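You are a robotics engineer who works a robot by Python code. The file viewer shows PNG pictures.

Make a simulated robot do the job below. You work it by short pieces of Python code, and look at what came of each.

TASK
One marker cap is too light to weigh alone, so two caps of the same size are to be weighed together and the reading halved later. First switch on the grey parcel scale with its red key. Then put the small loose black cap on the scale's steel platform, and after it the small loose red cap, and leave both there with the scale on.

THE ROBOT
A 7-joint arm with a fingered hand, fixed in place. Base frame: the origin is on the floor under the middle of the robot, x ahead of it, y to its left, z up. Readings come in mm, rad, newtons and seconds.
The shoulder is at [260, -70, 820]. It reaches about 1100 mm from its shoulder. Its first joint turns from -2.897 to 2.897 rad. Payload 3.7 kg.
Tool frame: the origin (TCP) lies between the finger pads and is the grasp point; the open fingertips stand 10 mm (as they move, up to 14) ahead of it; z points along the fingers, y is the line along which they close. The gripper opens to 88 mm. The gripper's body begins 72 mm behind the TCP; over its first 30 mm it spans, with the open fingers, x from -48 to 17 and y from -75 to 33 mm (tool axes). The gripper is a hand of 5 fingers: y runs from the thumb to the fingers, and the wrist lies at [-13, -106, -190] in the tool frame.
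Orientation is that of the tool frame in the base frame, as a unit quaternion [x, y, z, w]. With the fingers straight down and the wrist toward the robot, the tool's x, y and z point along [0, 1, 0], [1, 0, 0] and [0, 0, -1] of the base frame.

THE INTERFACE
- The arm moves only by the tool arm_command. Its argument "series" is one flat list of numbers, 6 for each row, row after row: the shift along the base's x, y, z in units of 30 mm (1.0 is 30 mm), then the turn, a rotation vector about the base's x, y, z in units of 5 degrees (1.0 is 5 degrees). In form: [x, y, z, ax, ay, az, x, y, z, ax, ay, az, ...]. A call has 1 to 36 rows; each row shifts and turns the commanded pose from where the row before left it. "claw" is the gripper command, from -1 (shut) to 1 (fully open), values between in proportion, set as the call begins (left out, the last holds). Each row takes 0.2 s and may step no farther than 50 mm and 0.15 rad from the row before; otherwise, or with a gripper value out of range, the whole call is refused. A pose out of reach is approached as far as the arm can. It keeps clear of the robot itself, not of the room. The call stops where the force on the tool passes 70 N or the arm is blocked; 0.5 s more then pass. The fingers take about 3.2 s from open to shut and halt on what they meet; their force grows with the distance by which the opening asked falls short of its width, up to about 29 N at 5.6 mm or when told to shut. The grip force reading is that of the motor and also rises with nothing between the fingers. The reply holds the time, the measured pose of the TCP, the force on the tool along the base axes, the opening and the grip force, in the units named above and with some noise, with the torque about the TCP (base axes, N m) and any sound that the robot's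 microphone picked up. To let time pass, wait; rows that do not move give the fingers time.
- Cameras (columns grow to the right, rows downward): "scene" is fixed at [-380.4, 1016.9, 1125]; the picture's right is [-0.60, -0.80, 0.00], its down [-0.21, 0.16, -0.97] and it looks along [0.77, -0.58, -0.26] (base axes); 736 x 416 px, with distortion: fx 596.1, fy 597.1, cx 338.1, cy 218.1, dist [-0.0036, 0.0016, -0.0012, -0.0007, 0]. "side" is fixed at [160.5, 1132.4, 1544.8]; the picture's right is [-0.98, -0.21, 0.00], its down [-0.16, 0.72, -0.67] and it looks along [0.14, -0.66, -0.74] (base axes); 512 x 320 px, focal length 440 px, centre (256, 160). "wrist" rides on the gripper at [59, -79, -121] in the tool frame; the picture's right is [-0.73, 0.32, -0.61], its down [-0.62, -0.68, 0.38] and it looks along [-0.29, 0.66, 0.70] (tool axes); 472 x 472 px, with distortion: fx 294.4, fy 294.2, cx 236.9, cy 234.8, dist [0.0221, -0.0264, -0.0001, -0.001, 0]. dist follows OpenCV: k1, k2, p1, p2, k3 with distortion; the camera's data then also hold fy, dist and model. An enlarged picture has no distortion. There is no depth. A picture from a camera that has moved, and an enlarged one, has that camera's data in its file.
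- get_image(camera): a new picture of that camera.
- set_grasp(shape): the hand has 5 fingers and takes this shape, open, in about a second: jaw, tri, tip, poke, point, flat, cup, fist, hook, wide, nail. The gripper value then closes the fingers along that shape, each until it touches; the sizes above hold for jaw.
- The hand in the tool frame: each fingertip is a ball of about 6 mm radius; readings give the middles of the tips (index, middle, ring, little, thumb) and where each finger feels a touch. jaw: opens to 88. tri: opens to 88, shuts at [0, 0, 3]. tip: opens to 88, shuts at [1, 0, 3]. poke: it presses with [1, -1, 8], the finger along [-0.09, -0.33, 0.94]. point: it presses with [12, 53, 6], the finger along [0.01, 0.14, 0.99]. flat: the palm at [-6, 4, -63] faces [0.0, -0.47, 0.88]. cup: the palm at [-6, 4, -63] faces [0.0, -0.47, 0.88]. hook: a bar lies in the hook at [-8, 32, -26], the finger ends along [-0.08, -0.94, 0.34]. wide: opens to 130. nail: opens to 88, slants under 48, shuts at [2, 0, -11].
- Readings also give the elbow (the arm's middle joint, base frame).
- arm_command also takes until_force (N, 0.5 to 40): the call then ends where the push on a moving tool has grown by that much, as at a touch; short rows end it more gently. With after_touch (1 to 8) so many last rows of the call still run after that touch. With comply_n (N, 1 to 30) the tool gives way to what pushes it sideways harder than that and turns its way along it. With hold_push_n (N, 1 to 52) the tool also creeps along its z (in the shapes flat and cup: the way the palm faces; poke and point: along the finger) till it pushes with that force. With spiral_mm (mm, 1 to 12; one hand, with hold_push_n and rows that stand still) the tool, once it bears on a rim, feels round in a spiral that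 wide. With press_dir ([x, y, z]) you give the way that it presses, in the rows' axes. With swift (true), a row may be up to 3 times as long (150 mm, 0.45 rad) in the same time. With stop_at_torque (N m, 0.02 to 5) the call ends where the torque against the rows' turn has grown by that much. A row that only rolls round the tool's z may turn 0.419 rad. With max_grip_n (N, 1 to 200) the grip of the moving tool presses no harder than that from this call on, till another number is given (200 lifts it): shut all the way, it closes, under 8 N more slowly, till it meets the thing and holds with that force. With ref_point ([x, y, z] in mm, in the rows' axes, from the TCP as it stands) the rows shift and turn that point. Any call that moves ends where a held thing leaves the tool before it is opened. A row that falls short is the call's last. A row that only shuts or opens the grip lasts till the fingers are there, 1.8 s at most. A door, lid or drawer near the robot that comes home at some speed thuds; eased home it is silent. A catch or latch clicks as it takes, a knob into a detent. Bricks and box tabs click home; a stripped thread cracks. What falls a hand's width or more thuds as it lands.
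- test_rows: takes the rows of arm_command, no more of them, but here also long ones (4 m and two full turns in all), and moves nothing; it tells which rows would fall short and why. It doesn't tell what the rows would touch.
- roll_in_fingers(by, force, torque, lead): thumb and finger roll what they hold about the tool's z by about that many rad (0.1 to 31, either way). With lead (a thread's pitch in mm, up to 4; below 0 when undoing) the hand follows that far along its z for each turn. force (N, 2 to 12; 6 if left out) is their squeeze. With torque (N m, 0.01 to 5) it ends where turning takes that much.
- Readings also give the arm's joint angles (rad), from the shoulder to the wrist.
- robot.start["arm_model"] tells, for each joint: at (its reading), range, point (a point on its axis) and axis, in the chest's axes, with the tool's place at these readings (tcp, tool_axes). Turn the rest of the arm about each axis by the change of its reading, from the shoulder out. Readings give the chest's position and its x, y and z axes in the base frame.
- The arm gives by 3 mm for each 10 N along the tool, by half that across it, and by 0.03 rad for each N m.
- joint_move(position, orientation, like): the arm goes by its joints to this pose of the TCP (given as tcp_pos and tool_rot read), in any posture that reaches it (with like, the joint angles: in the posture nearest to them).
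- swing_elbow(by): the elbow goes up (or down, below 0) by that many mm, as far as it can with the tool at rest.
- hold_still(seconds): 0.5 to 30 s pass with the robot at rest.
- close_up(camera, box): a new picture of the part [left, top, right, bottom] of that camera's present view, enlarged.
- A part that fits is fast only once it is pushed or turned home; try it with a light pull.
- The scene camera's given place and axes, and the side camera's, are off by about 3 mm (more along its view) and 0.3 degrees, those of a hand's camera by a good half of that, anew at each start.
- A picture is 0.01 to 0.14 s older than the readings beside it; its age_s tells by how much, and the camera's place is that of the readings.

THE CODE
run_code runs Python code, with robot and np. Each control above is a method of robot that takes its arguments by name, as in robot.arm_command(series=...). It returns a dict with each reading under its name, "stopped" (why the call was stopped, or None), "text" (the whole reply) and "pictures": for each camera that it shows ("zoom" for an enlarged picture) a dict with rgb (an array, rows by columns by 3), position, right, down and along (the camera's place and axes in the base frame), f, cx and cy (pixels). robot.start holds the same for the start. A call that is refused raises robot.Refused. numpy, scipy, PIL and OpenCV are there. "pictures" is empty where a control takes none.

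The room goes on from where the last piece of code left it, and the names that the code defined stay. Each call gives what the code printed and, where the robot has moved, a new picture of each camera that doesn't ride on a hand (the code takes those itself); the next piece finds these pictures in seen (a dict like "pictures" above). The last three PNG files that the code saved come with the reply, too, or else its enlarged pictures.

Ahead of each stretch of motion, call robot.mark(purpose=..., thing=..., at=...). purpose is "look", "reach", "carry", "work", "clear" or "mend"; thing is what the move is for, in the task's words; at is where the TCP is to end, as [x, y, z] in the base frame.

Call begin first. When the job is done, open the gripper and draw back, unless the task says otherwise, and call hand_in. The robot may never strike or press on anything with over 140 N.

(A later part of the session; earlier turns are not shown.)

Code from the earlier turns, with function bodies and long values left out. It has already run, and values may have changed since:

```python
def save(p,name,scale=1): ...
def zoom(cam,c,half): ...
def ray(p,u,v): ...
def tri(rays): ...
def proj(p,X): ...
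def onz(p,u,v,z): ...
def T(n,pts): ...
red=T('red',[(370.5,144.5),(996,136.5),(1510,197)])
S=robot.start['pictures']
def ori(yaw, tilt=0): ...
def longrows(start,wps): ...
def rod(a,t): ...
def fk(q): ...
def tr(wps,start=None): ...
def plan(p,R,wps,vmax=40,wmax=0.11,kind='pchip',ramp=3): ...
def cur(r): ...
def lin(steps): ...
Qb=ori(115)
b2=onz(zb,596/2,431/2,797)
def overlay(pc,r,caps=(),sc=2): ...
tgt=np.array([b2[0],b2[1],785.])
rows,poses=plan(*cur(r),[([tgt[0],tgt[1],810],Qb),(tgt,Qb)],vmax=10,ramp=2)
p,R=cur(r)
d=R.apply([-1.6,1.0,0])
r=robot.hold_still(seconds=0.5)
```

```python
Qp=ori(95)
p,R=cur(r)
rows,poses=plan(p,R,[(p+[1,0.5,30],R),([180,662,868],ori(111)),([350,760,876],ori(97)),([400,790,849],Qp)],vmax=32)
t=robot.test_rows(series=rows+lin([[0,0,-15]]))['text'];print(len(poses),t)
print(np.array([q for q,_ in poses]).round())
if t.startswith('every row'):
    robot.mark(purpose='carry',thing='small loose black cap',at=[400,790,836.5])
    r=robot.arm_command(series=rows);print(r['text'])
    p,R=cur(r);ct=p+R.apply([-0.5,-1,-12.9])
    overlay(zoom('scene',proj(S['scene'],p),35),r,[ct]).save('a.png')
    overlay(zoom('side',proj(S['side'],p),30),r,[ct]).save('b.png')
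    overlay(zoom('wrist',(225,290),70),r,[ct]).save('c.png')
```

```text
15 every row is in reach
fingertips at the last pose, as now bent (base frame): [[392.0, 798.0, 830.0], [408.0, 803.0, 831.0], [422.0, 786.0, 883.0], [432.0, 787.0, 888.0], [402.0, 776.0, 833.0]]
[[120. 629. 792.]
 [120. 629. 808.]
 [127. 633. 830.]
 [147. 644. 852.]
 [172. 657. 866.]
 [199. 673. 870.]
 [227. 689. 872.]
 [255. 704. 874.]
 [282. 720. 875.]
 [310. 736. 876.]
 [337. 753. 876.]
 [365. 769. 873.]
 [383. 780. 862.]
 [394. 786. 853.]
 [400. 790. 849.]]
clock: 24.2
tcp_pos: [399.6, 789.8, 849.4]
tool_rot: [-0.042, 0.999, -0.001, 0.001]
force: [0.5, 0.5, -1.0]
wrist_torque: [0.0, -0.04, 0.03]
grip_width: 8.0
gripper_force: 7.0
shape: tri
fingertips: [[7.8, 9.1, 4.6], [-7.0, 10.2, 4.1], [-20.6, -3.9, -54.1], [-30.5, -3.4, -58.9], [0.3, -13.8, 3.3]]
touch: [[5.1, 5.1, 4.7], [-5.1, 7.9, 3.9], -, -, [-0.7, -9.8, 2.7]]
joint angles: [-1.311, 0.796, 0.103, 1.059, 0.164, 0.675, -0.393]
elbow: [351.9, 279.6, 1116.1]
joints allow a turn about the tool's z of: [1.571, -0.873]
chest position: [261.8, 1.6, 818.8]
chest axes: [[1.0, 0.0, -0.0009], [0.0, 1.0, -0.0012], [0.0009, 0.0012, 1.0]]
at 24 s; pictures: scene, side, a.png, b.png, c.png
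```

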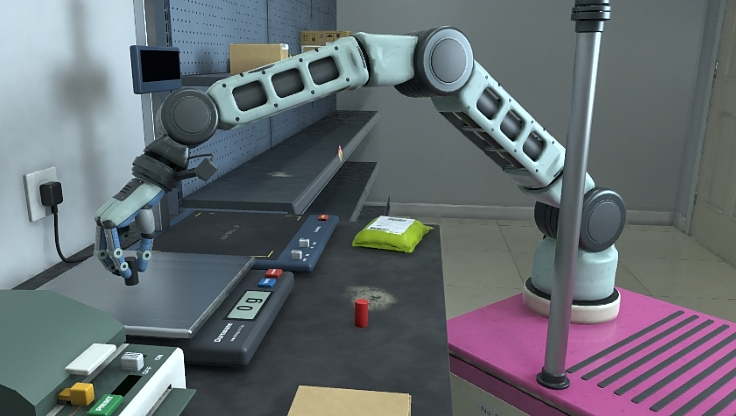

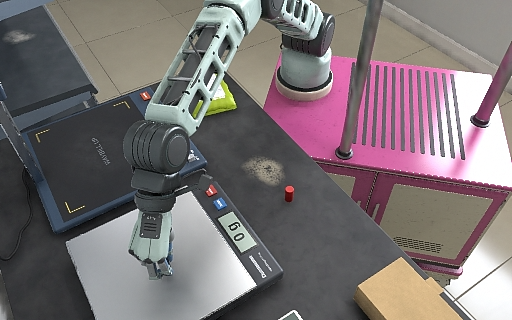

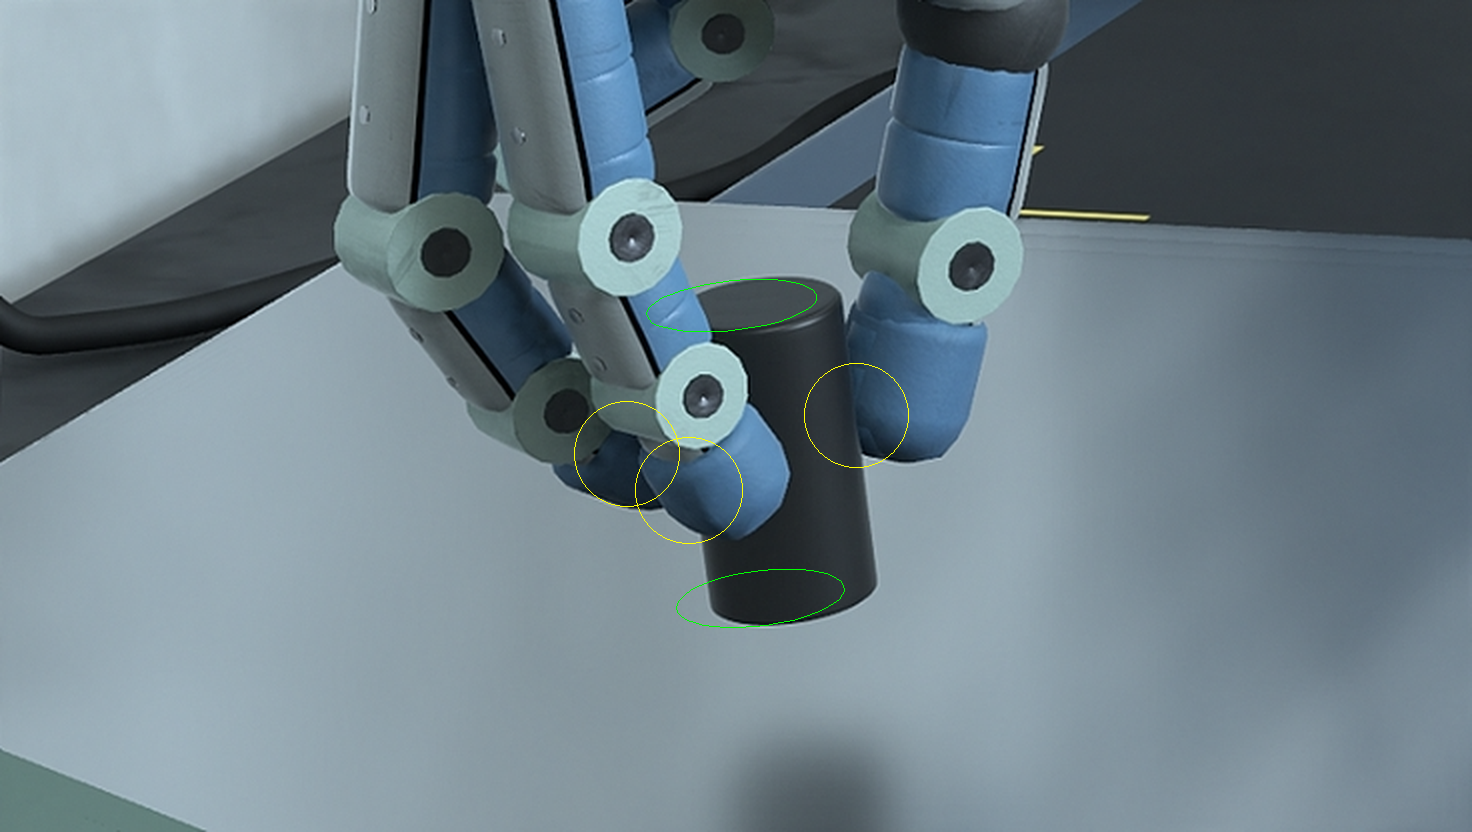

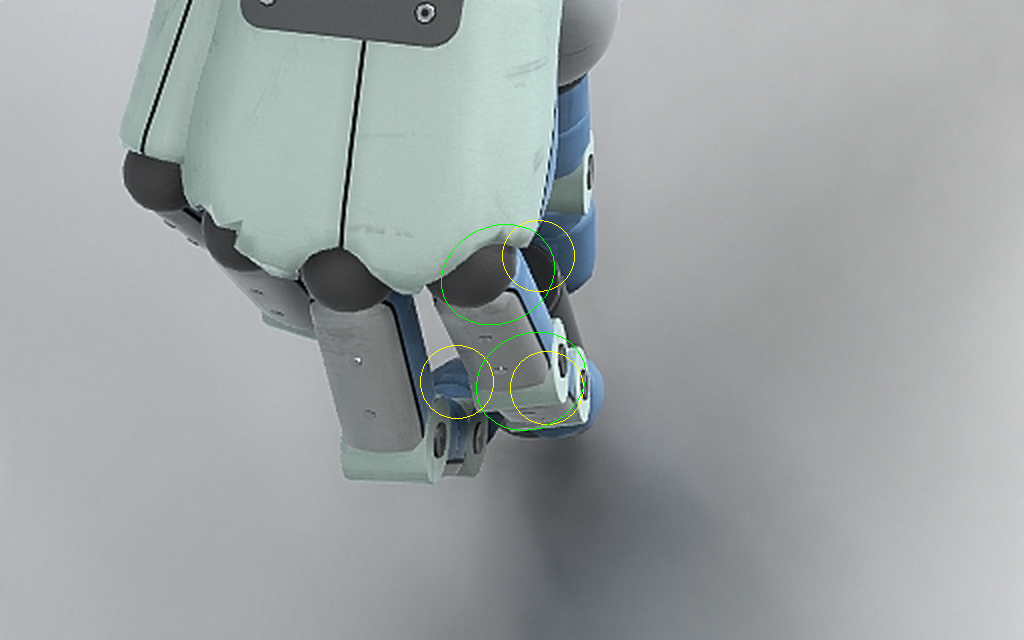

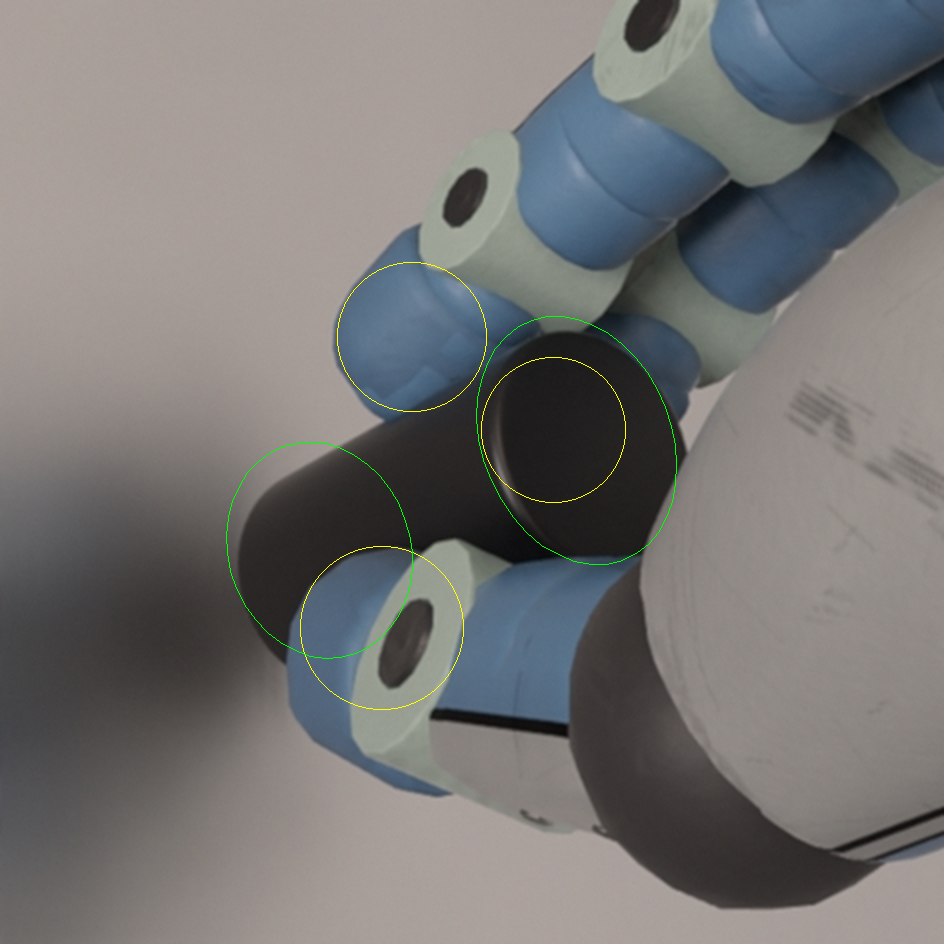

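```python
r=robot.arm_command(series=lin([[0,0,-4],[0,0,-3.5],[0,0,-2.5]]+[[0,0,-1]]*6),until_force=2);print(r['text'])
p,R=cur(r);ct=p+R.apply([-0.5,-1,-12.9])
overlay(zoom('scene',proj(S['scene'],p),35),r,[ct]).save('a.png')
```

```text
clock: 26.3
tcp_pos: [402.1, 789.7, 838.1]
tool_rot: [-0.042, 0.999, -0.001, 0.001]
force: [-0.9, 0.5, 0.3]
wrist_torque: [0.01, 0.02, -0.01]
grip_width: 8.4
gripper_force: 7.1
shape: tri
fingertips: [[7.8, 9.1, 4.6], [-7.4, 10.2, 3.4], [-20.6, -3.9, -54.1], [-30.5, -3.4, -58.9], [0.3, -13.8, 3.3]]
touch: [[5.7, 5.0, 4.6], [-6.5, 7.8, 3.4], -, -, [-0.6, -9.8, 3.5]]
joint angles: [-1.306, 0.808, 0.108, 1.068, 0.164, 0.656, -0.4]
elbow: [355.0, 284.3, 1110.9]
joints allow a turn about the tool's z of: [1.745, -0.873]
chest position: [261.8, 1.6, 818.8]
chest axes: [[1.0, 0.0, -0.0009], [0.0, 1.0, -0.0012], [0.0009, 0.0012, 1.0]]
stopped in row 8: the force on the tool changed by as much as was asked; the commanded pose now lies on the row's line, as far along as the tool got
at 26 s; pictures: scene, side, a.png
```

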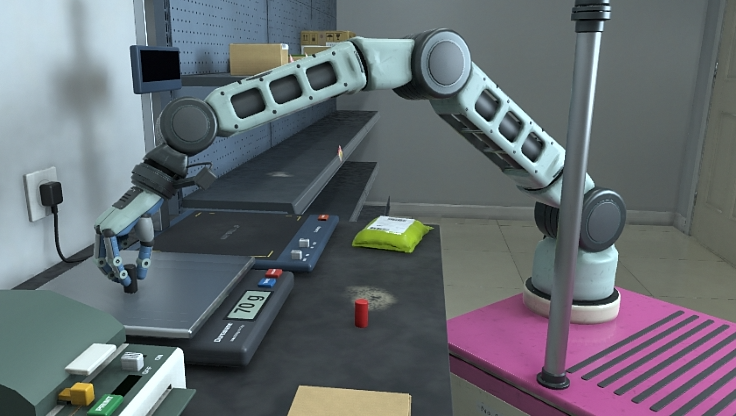

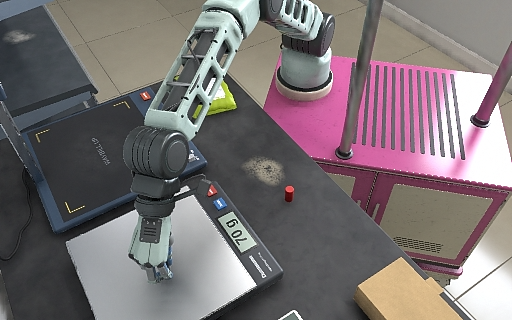

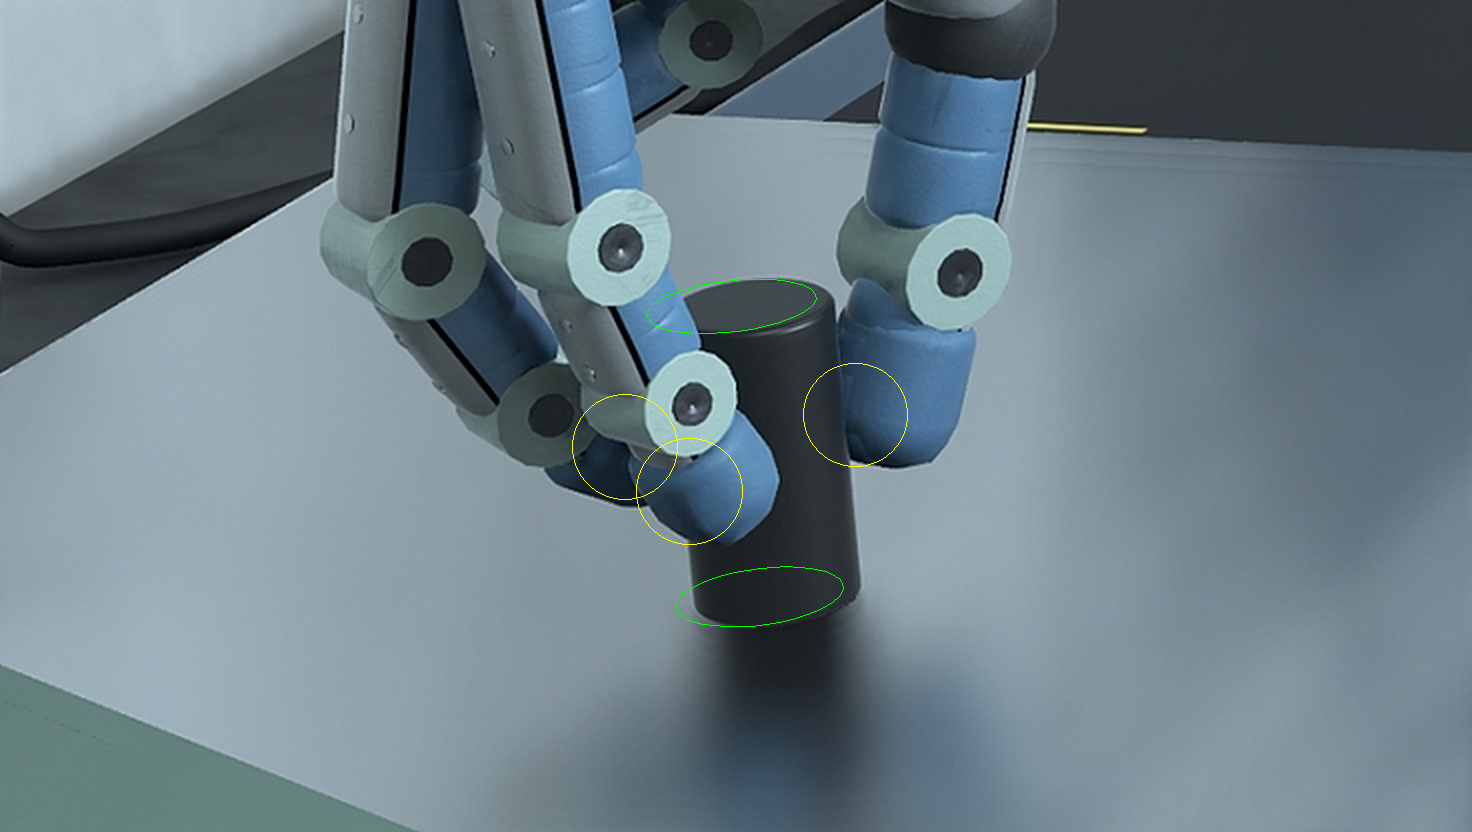

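```python
robot.mark(purpose='clear',thing='small loose black cap',at=[402,790,880])
r=robot.arm_command(series=lin([[0,0,0]]),claw=-0.05);print(r['text'])
if r['grip_width']>32 and 'touch:' not in r['text']:
    p,R=cur(r)
    rows,poses=plan(p,R,[(p+[0,0,22],R),(p+[-1,-1.5,42],R),([370,745,897],Qp),([250,577,872],Qp),([219,530,826],Qp)],vmax=34)
    t=robot.test_rows(series=rows+lin([[0,0,-42]]))['text'];print(len(poses),t)
    print(np.array([q for q,_ in poses]).round())
    if t.startswith('every row'):
        robot.mark(purpose='reach',thing='small loose red cap',at=[219,530,785])
        r=robot.arm_command(series=rows);print(r['text'])
        w=robot.get_image(camera='wrist')['pictures']['wrist']
        zr=zoom('wrist',proj(w,red-[0,0,15]),42);overlay(zr,r,[red]).save('c.png')
        overlay(zoom('scene',proj(S['scene'],red),40),r,[red]).save('a.png')
```

```text
clock: 28.0
tcp_pos: [401.7, 789.2, 837.6]
tool_rot: [-0.042, 0.999, -0.001, 0.001]
force: [-0.8, 0.2, 0.1]
mean force: [-0.01, 0.15, 0.29]
wrist_torque: [0.02, 0.01, 0.0]
grip_width: 41.9
gripper_force: 0.0
shape: tri
fingertips: [[6.4, 27.0, 3.4], [-6.9, 26.9, 3.1], [-21.0, -5.3, -47.4], [-31.1, -5.6, -52.9], [0.1, -28.0, 1.8]]
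joint angles: [-1.306, 0.806, 0.108, 1.073, 0.164, 0.653, -0.4]
elbow: [352.1, 283.9, 1111.4]
joints allow a turn about the tool's z of: [1.745, -0.873]
chest position: [261.8, 1.6, 818.8]
chest axes: [[1.0, 0.0, -0.0009], [0.0, 1.0, -0.0012], [0.0009, 0.0012, 1.0]]
15 every row is in reach
fingertips at the last pose, as now bent (base frame): [[209.0, 557.0, 780.0], [223.0, 558.0, 780.0], [240.0, 527.0, 830.0], [250.0, 528.0, 836.0], [221.0, 503.0, 781.0]]
[[402. 789. 846.]
 [402. 789. 861.]
 [399. 785. 884.]
 [382. 761. 895.]
 [363. 735. 897.]
 [344. 710. 896.]
 [326. 684. 894.]
 [307. 658. 890.]
 [289. 633. 886.]
 [271. 607. 880.]
 [253. 582. 873.]
 [237. 558. 860.]
 [228. 544. 843.]
 [222. 535. 832.]
 [219. 530. 826.]]
clock: 31.4
tcp_pos: [217.9, 529.8, 826.8]
tool_rot: [-0.042, 0.999, -0.001, 0.001]
force: [0.0, -0.2, 0.6]
wrist_torque: [-0.01, -0.04, 0.02]
grip_width: 41.9
gripper_force: 0.0
shape: tri
fingertips: [[6.4, 27.0, 3.4], [-6.9, 26.9, 3.1], [-21.0, -5.3, -47.4], [-30.0, -7.2, -52.4], [0.1, -28.0, 1.8]]
joint angles: [-1.569, 0.257, 0.054, 2.04, 0.045, 0.202, -0.082]
elbow: [258.2, 87.9, 1259.2]
joints allow a turn about the tool's z of: [0.349, -3.665]
chest position: [261.7, 1.0, 818.9]
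chest axes: [[1.0, 0.0, -0.0007], [0.0, 1.0, -0.0006], [0.0007, 0.0006, 1.0]]
at 31 s; pictures: scene, side, c.png, a.png
```

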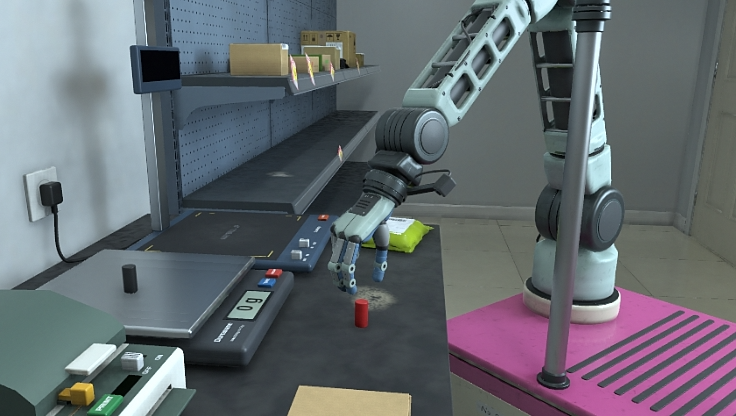

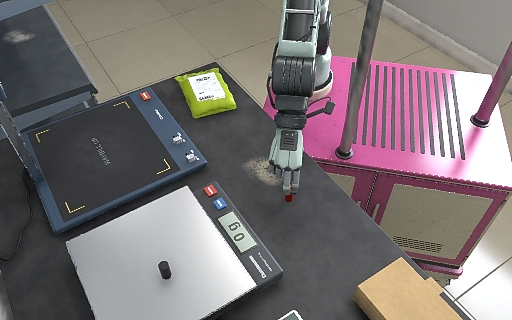

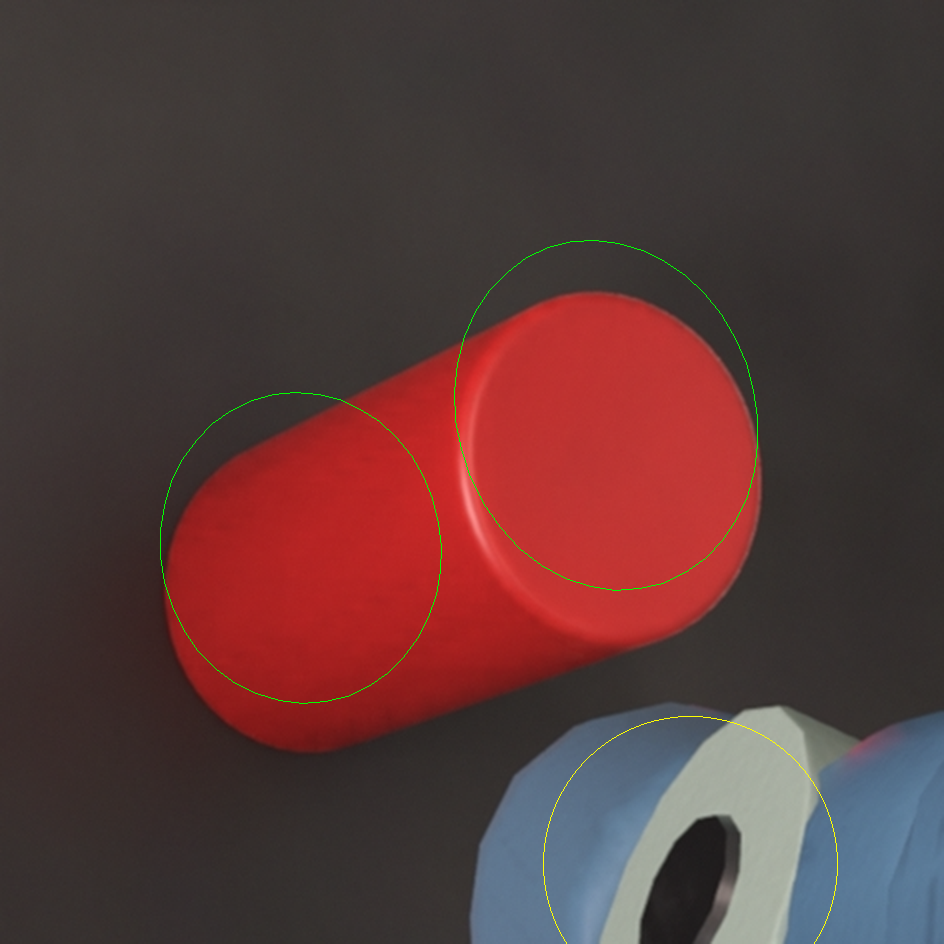

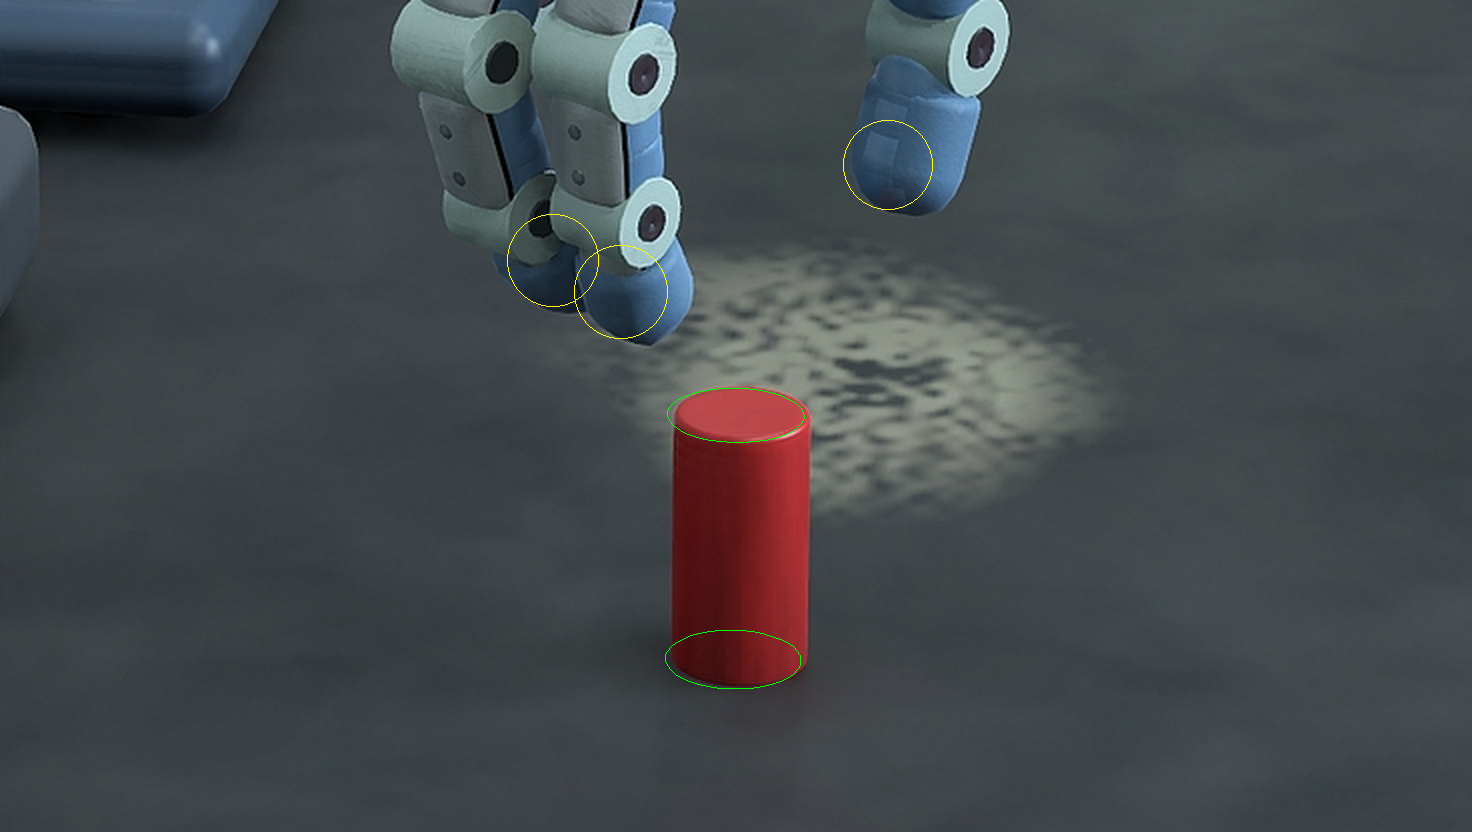

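```python
r2=onz(zr,610/2,469/2,797);p,R=cur(r);print(r2,R.inv().apply(r2-p))
tgt=np.array([r2[0],r2[1],784.5])+Qp.apply([0.3,1.0,0])
rows,poses=plan(p,R,[([tgt[0],tgt[1],808],R),(tgt,R)],vmax=10,ramp=2)
r=robot.arm_command(series=rows);print(r['text'])
p,R=cur(r);print(R.inv().apply(r2-p))
overlay(zoom('wrist',(225,290),70),r,[r2]).save('c.png')
```

```text
[218.3  528.38 797.  ] [-0.23 -1.39 29.8 ]
clock: 33.1
tcp_pos: [218.5, 530.7, 783.1]
tool_rot: [-0.042, 0.999, -0.001, 0.001]
force: [0.5, -0.1, 0.4]
wrist_torque: [-0.02, -0.01, 0.04]
grip_width: 41.9
gripper_force: 0.0
shape: tri
fingertips: [[6.4, 27.0, 3.4], [-6.9, 26.9, 3.1], [-21.0, -5.3, -47.4], [-30.0, -7.2, -52.4], [0.1, -28.0, 1.8]]
joint angles: [-1.557, 0.316, 0.066, 2.08, 0.045, 0.103, -0.087]
elbow: [260.8, 118.4, 1249.4]
joints allow a turn about the tool's z of: [0.0, -3.665]
chest position: [261.7, 1.1, 818.9]
chest axes: [[1.0, 0.0, -0.0007], [0.0, 1.0, -0.0006], [0.0007, 0.0006, 1.0]]
[  0.36  -2.33 -13.9 ]
at 33 s; pictures: scene, side, c.png
```

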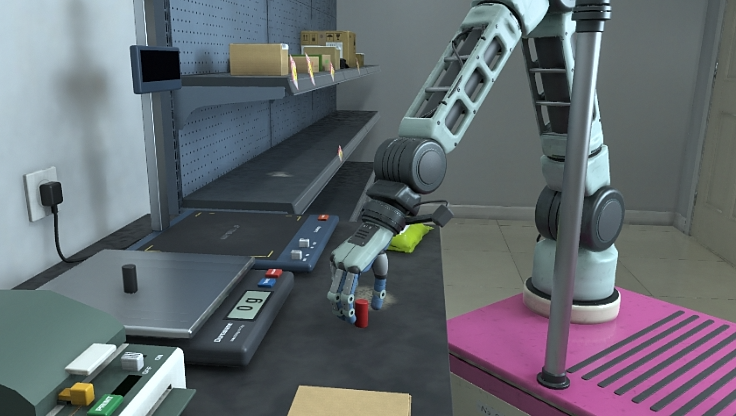

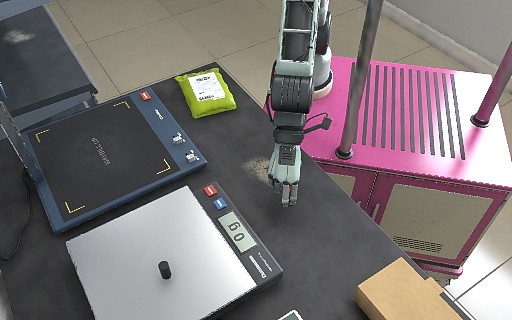

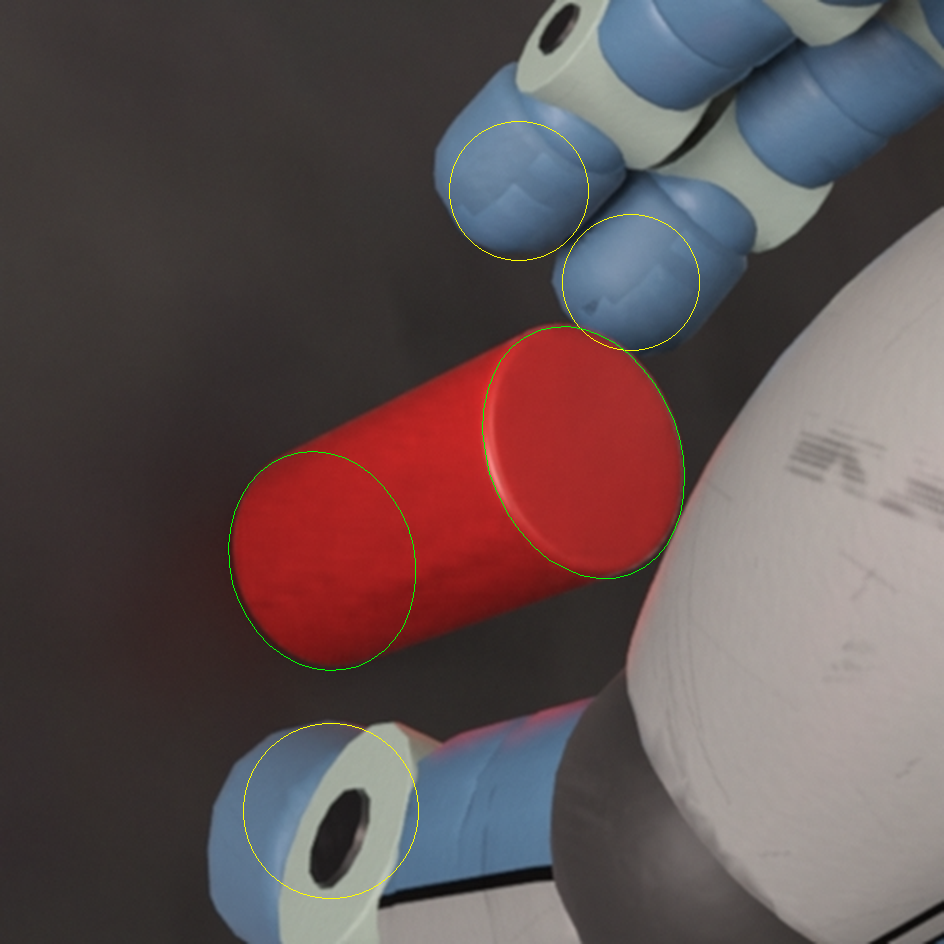

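```python
r=robot.arm_command(series=lin([[0,0,0]]*7),claw=-1,max_grip_n=7);print(r['text'])
overlay(zoom('wrist',(225,290),70),r,[r2]).save('c.png')
```

```text
clock: 36.2
tcp_pos: [218.5, 530.7, 783.5]
tool_rot: [-0.042, 0.999, -0.001, 0.001]
force: [-0.3, -0.1, -0.1]
mean force: [0.09, 0.13, 0.02]
wrist_torque: [0.01, 0.02, 0.02]
grip_width: 11.5
gripper_force: 6.6
shape: tri
fingertips: [[8.7, 9.5, 2.4], [-7.6, 10.8, 4.1], [-20.9, -5.4, -54.3], [-31.4, -6.3, -58.1], [0.0, -14.8, 2.4]]
touch: [[5.6, 5.5, 3.1], [-6.3, 6.1, 3.0], -, -, [0.1, -9.6, 1.5]]
joint angles: [-1.557, 0.316, 0.066, 2.08, 0.045, 0.103, -0.087]
elbow: [260.8, 118.4, 1249.4]
joints allow a turn about the tool's z of: [0.0, -3.665]
chest position: [261.7, 1.1, 818.9]
chest axes: [[1.0, 0.0, -0.0007], [0.0, 1.0, -0.0006], [0.0007, 0.0006, 1.0]]
at 36 s; pictures: scene, side, c.png
```

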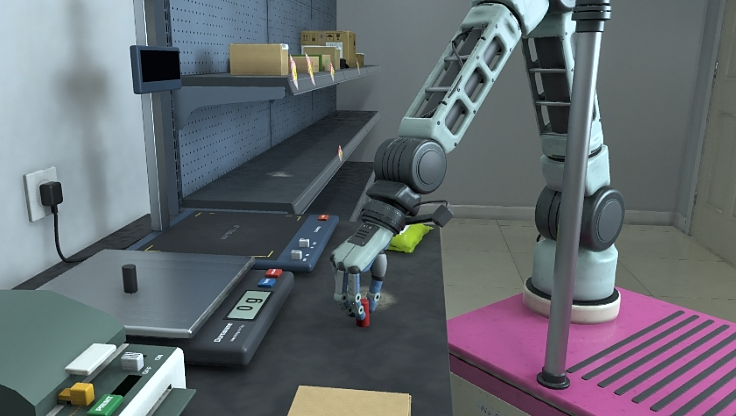

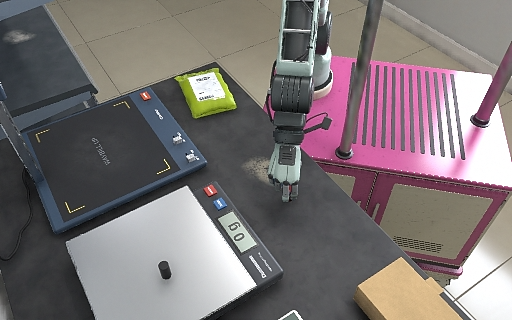

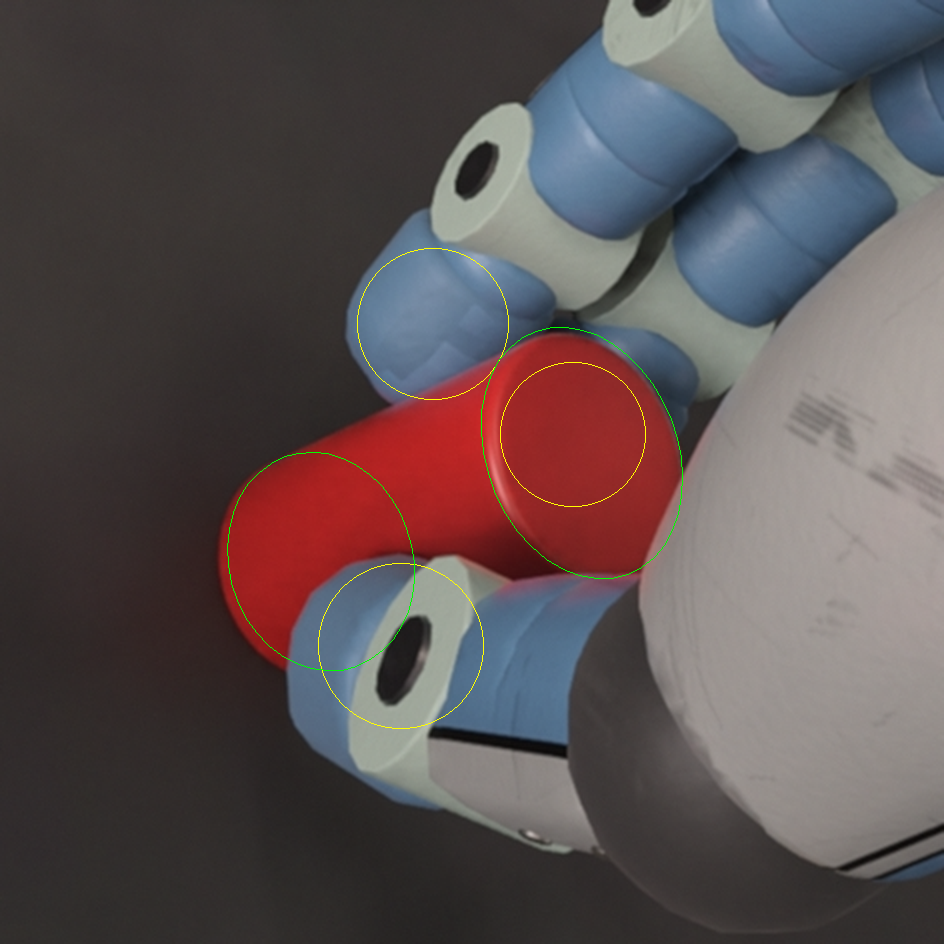

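```python
p,R=cur(r)
rows,poses=plan(p,R,[(p+[1,0.5,30],R),([272,574,868],Qp),([415,700,876],Qp),([455,742,848],Qp)],vmax=32)
t=robot.test_rows(series=rows+lin([[0,0,-15]]))['text'];print(len(poses),t)
if t.startswith('every row'):
    robot.mark(purpose='carry',thing='small loose red cap',at=[455,742,837])
    r=robot.arm_command(series=rows);print(r['text'])
    p,R=cur(r);ct=p+R.apply([0.3,-2.3,-13.5])
    overlay(zoom('wrist',(225,290),70),r,[ct]).save('b.png')
    if not r['stopped'] and r['gripper_force']>4 and 'touch:' in r['text']:
        r=robot.arm_command(series=lin([[0,0,-3.5],[0,0,-3],[0,0,-2]]+[[0,0,-1]]*8),until_force=2);print(r['text'])
    p,R=cur(r);ct=p+R.apply([0.3,-2.3,-13.5])
    overlay(zoom('scene',proj(S['scene'],p),35),r,[ct]).save('a.png')
    overlay(zoom('wrist',(225,290),70),r,[ct]).save('c.png')
```

```text
15 every row is in reach
fingertips at the last pose, as now bent (base frame): [[446.0, 750.0, 830.0], [461.0, 752.0, 829.0], [476.0, 738.0, 887.0], [486.0, 738.0, 891.0], [456.0, 728.0, 831.0]]
clock: 39.8
tcp_pos: [453.8, 741.8, 846.4]
tool_rot: [-0.047, 0.999, 0.003, -0.001]
force: [0.5, -0.2, -0.6]
wrist_torque: [0.0, -0.03, -0.01]
grip_width: 11.5
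gripper_force: 7.3
shape: tri
fingertips: [[8.7, 9.5, 2.4], [-7.6, 10.8, 4.1], [-21.1, -3.8, -56.0], [-31.3, -5.7, -59.6], [0.0, -14.8, 2.4]]
touch: [[5.0, 6.0, 3.8], [-5.3, 5.7, 2.8], -, -, [-1.1, -10.0, 2.4]]
joint angles: [-1.171, 0.719, 0.182, 1.222, 0.206, 0.609, -0.525]
elbow: [384.5, 245.4, 1145.3]
joints allow a turn about the tool's z of: [2.094, -1.222]
chest position: [261.9, 1.5, 818.8]
chest axes: [[1.0, 0.0, -0.0009], [0.0, 1.0, -0.0011], [0.0009, 0.0011, 1.0]]
clock: 41.7
tcp_pos: [455.5, 742.4, 837.5]
tool_rot: [-0.047, 0.999, 0.003, -0.001]
force: [-0.1, -0.5, 1.2]
wrist_torque: [0.0, -0.04, -0.01]
grip_width: 10.7
gripper_force: 6.8
shape: tri
fingertips: [[6.7, 9.4, 4.1], [-8.0, 9.3, 3.2], [-21.1, -3.8, -56.0], [-31.3, -5.7, -59.6], [-0.3, -14.7, 2.7]]
touch: [[5.7, 6.4, 2.9], [-5.6, 6.6, 2.9], -, -, [0.0, -9.9, 3.5]]
joint angles: [-1.168, 0.726, 0.187, 1.232, 0.206, 0.593, -0.531]
elbow: [388.1, 243.6, 1144.7]
joints allow a turn about the tool's z of: [2.094, -1.222]
chest position: [261.8, 1.4, 818.8]
chest axes: [[1.0, 0.0, -0.0009], [0.0, 1.0, -0.001], [0.0009, 0.001, 1.0]]
stopped in row 7: the force on the tool changed by as much as was asked; the commanded pose now lies on the row's line, as far along as the tool got
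at 42 s; pictures: scene, side, b.png, a.png, c.png
```

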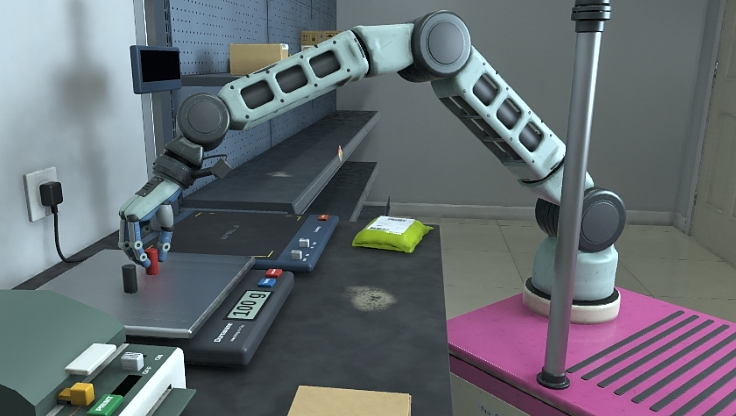

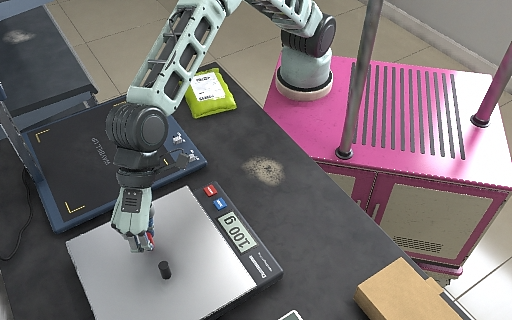

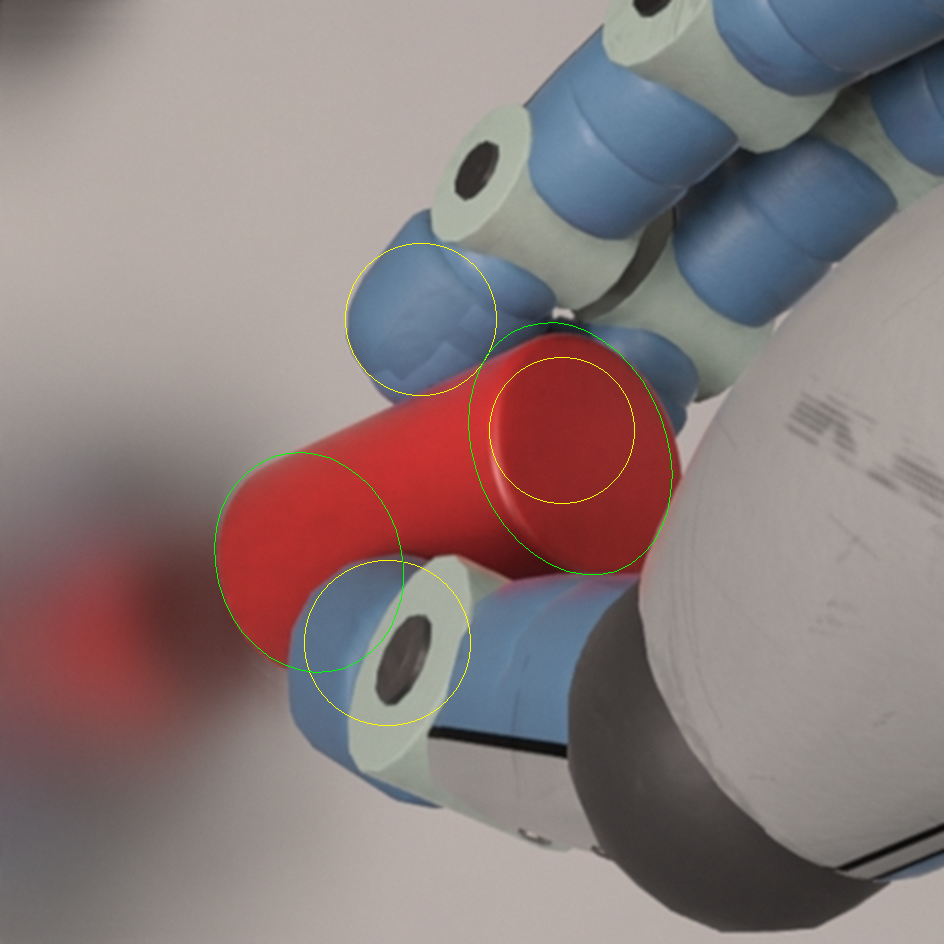

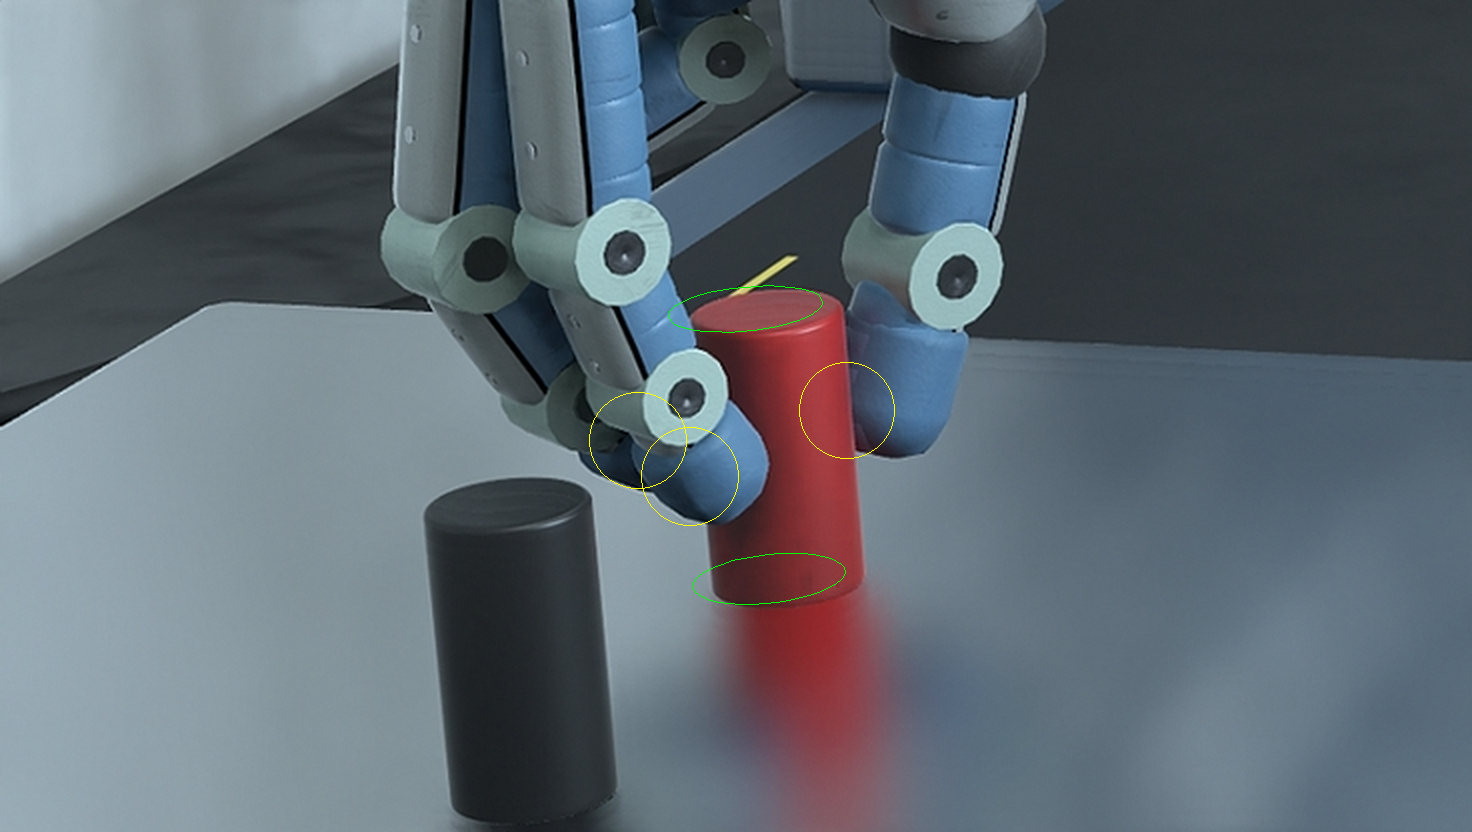

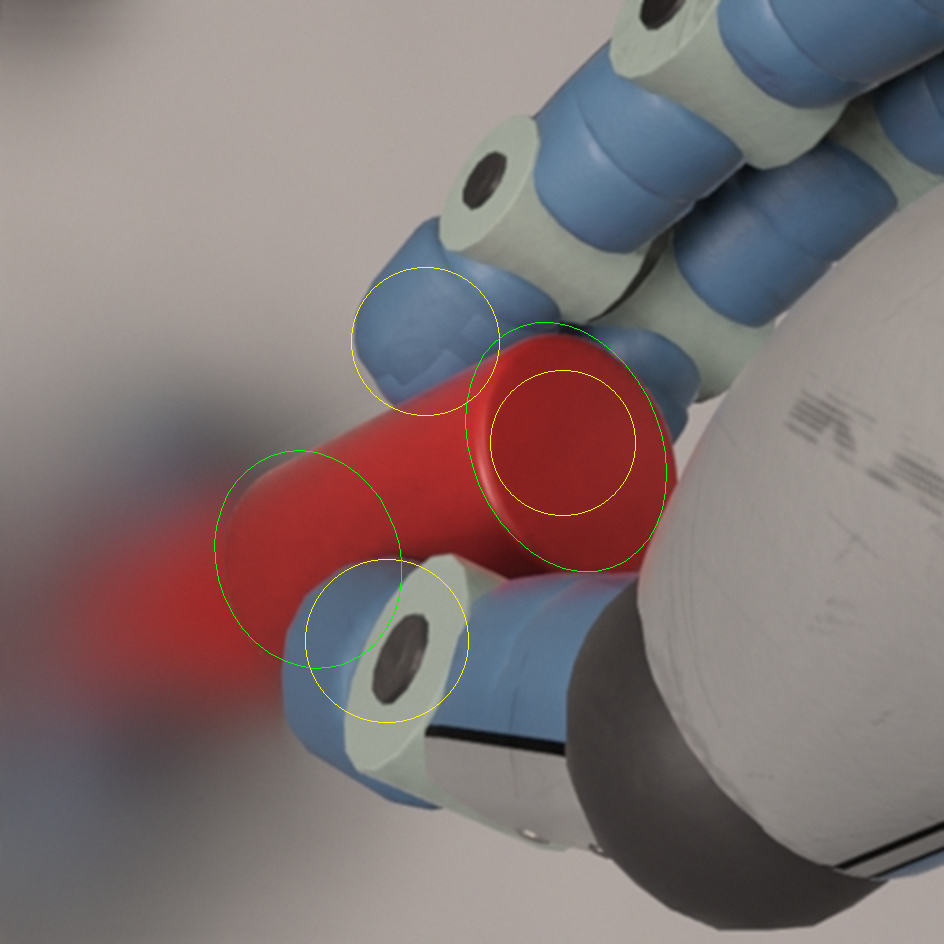

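```python
robot.mark(purpose='clear',thing='small loose red cap',at=[370,580,970])
r=robot.arm_command(series=lin([[0,0,0]]),claw=-0.05);print(r['text'])
if r['grip_width']>32 and 'touch:' not in r['text']:
    p,R=cur(r)
    rows,poses=plan(p,R,[(p+[0,0,22],R),(p+[-1,-1.5,48],R),([425,685,935],Qp),([370,580,970],Qp)],vmax=32)
    t=robot.test_rows(series=rows)['text'];print(len(poses),t)
    if t.startswith('every row'):
        r=robot.arm_command(series=rows,claw=1);print(r['text'])
save(zoom('scene',(195,295),65),'a.png',1.5)
save(zoom('side',(190,245),62),'b.png',2)
save(robot.get_image(camera='wrist')['pictures']['wrist'],'c.png',2)
```

```text
clock: 43.4
tcp_pos: [455.6, 742.4, 837.2]
tool_rot: [-0.047, 0.999, 0.003, -0.001]
force: [-0.6, 1.2, 0.0]
mean force: [-0.16, 0.15, 0.29]
wrist_torque: [0.04, 0.02, 0.0]
grip_width: 41.9
gripper_force: 0.1
shape: tri
fingertips: [[6.9, 26.9, 4.6], [-6.8, 27.4, 4.5], [-20.7, -5.9, -47.6], [-30.9, -7.4, -53.0], [-0.1, -28.3, 3.0]]
joint angles: [-1.168, 0.726, 0.187, 1.234, 0.206, 0.592, -0.532]
elbow: [388.1, 243.6, 1144.7]
joints allow a turn about the tool's z of: [2.094, -1.222]
chest position: [261.9, 1.5, 818.8]
chest axes: [[1.0, 0.0, -0.0009], [0.0, 1.0, -0.0011], [0.0009, 0.0011, 1.0]]
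11 every row is in reach
fingertips at the last pose, as now bent (base frame): [[360.0, 605.0, 966.0], [374.0, 606.0, 966.0], [391.0, 575.0, 1017.0], [401.0, 575.0, 1023.0], [371.0, 551.0, 967.0]]
clock: 46.1
tcp_pos: [368.7, 578.8, 971.7]
tool_rot: [-0.044, 0.999, -0.002, 0.001]
force: [0.0, 0.8, 0.0]
wrist_torque: [0.02, -0.03, -0.01]
grip_width: 80.5
gripper_force: 0.0
shape: tri
fingertips: [[6.3, 48.5, 2.5], [-6.9, 50.1, 3.1], [-20.7, -5.9, -47.6], [-30.9, -6.9, -51.6], [-0.1, -50.2, 1.5]]
joint angles: [-1.159, 0.255, 0.218, 1.662, 0.215, 0.625, -0.44]
elbow: [314.1, 77.3, 1260.6]
joints allow a turn about the tool's z of: [2.793, -2.269]
chest position: [261.8, 1.1, 818.8]
chest axes: [[1.0, 0.0, -0.0008], [0.0, 1.0, -0.0006], [0.0008, 0.0006, 1.0]]
at 47 s; pictures: scene, side, a.png, b.png, c.png
```

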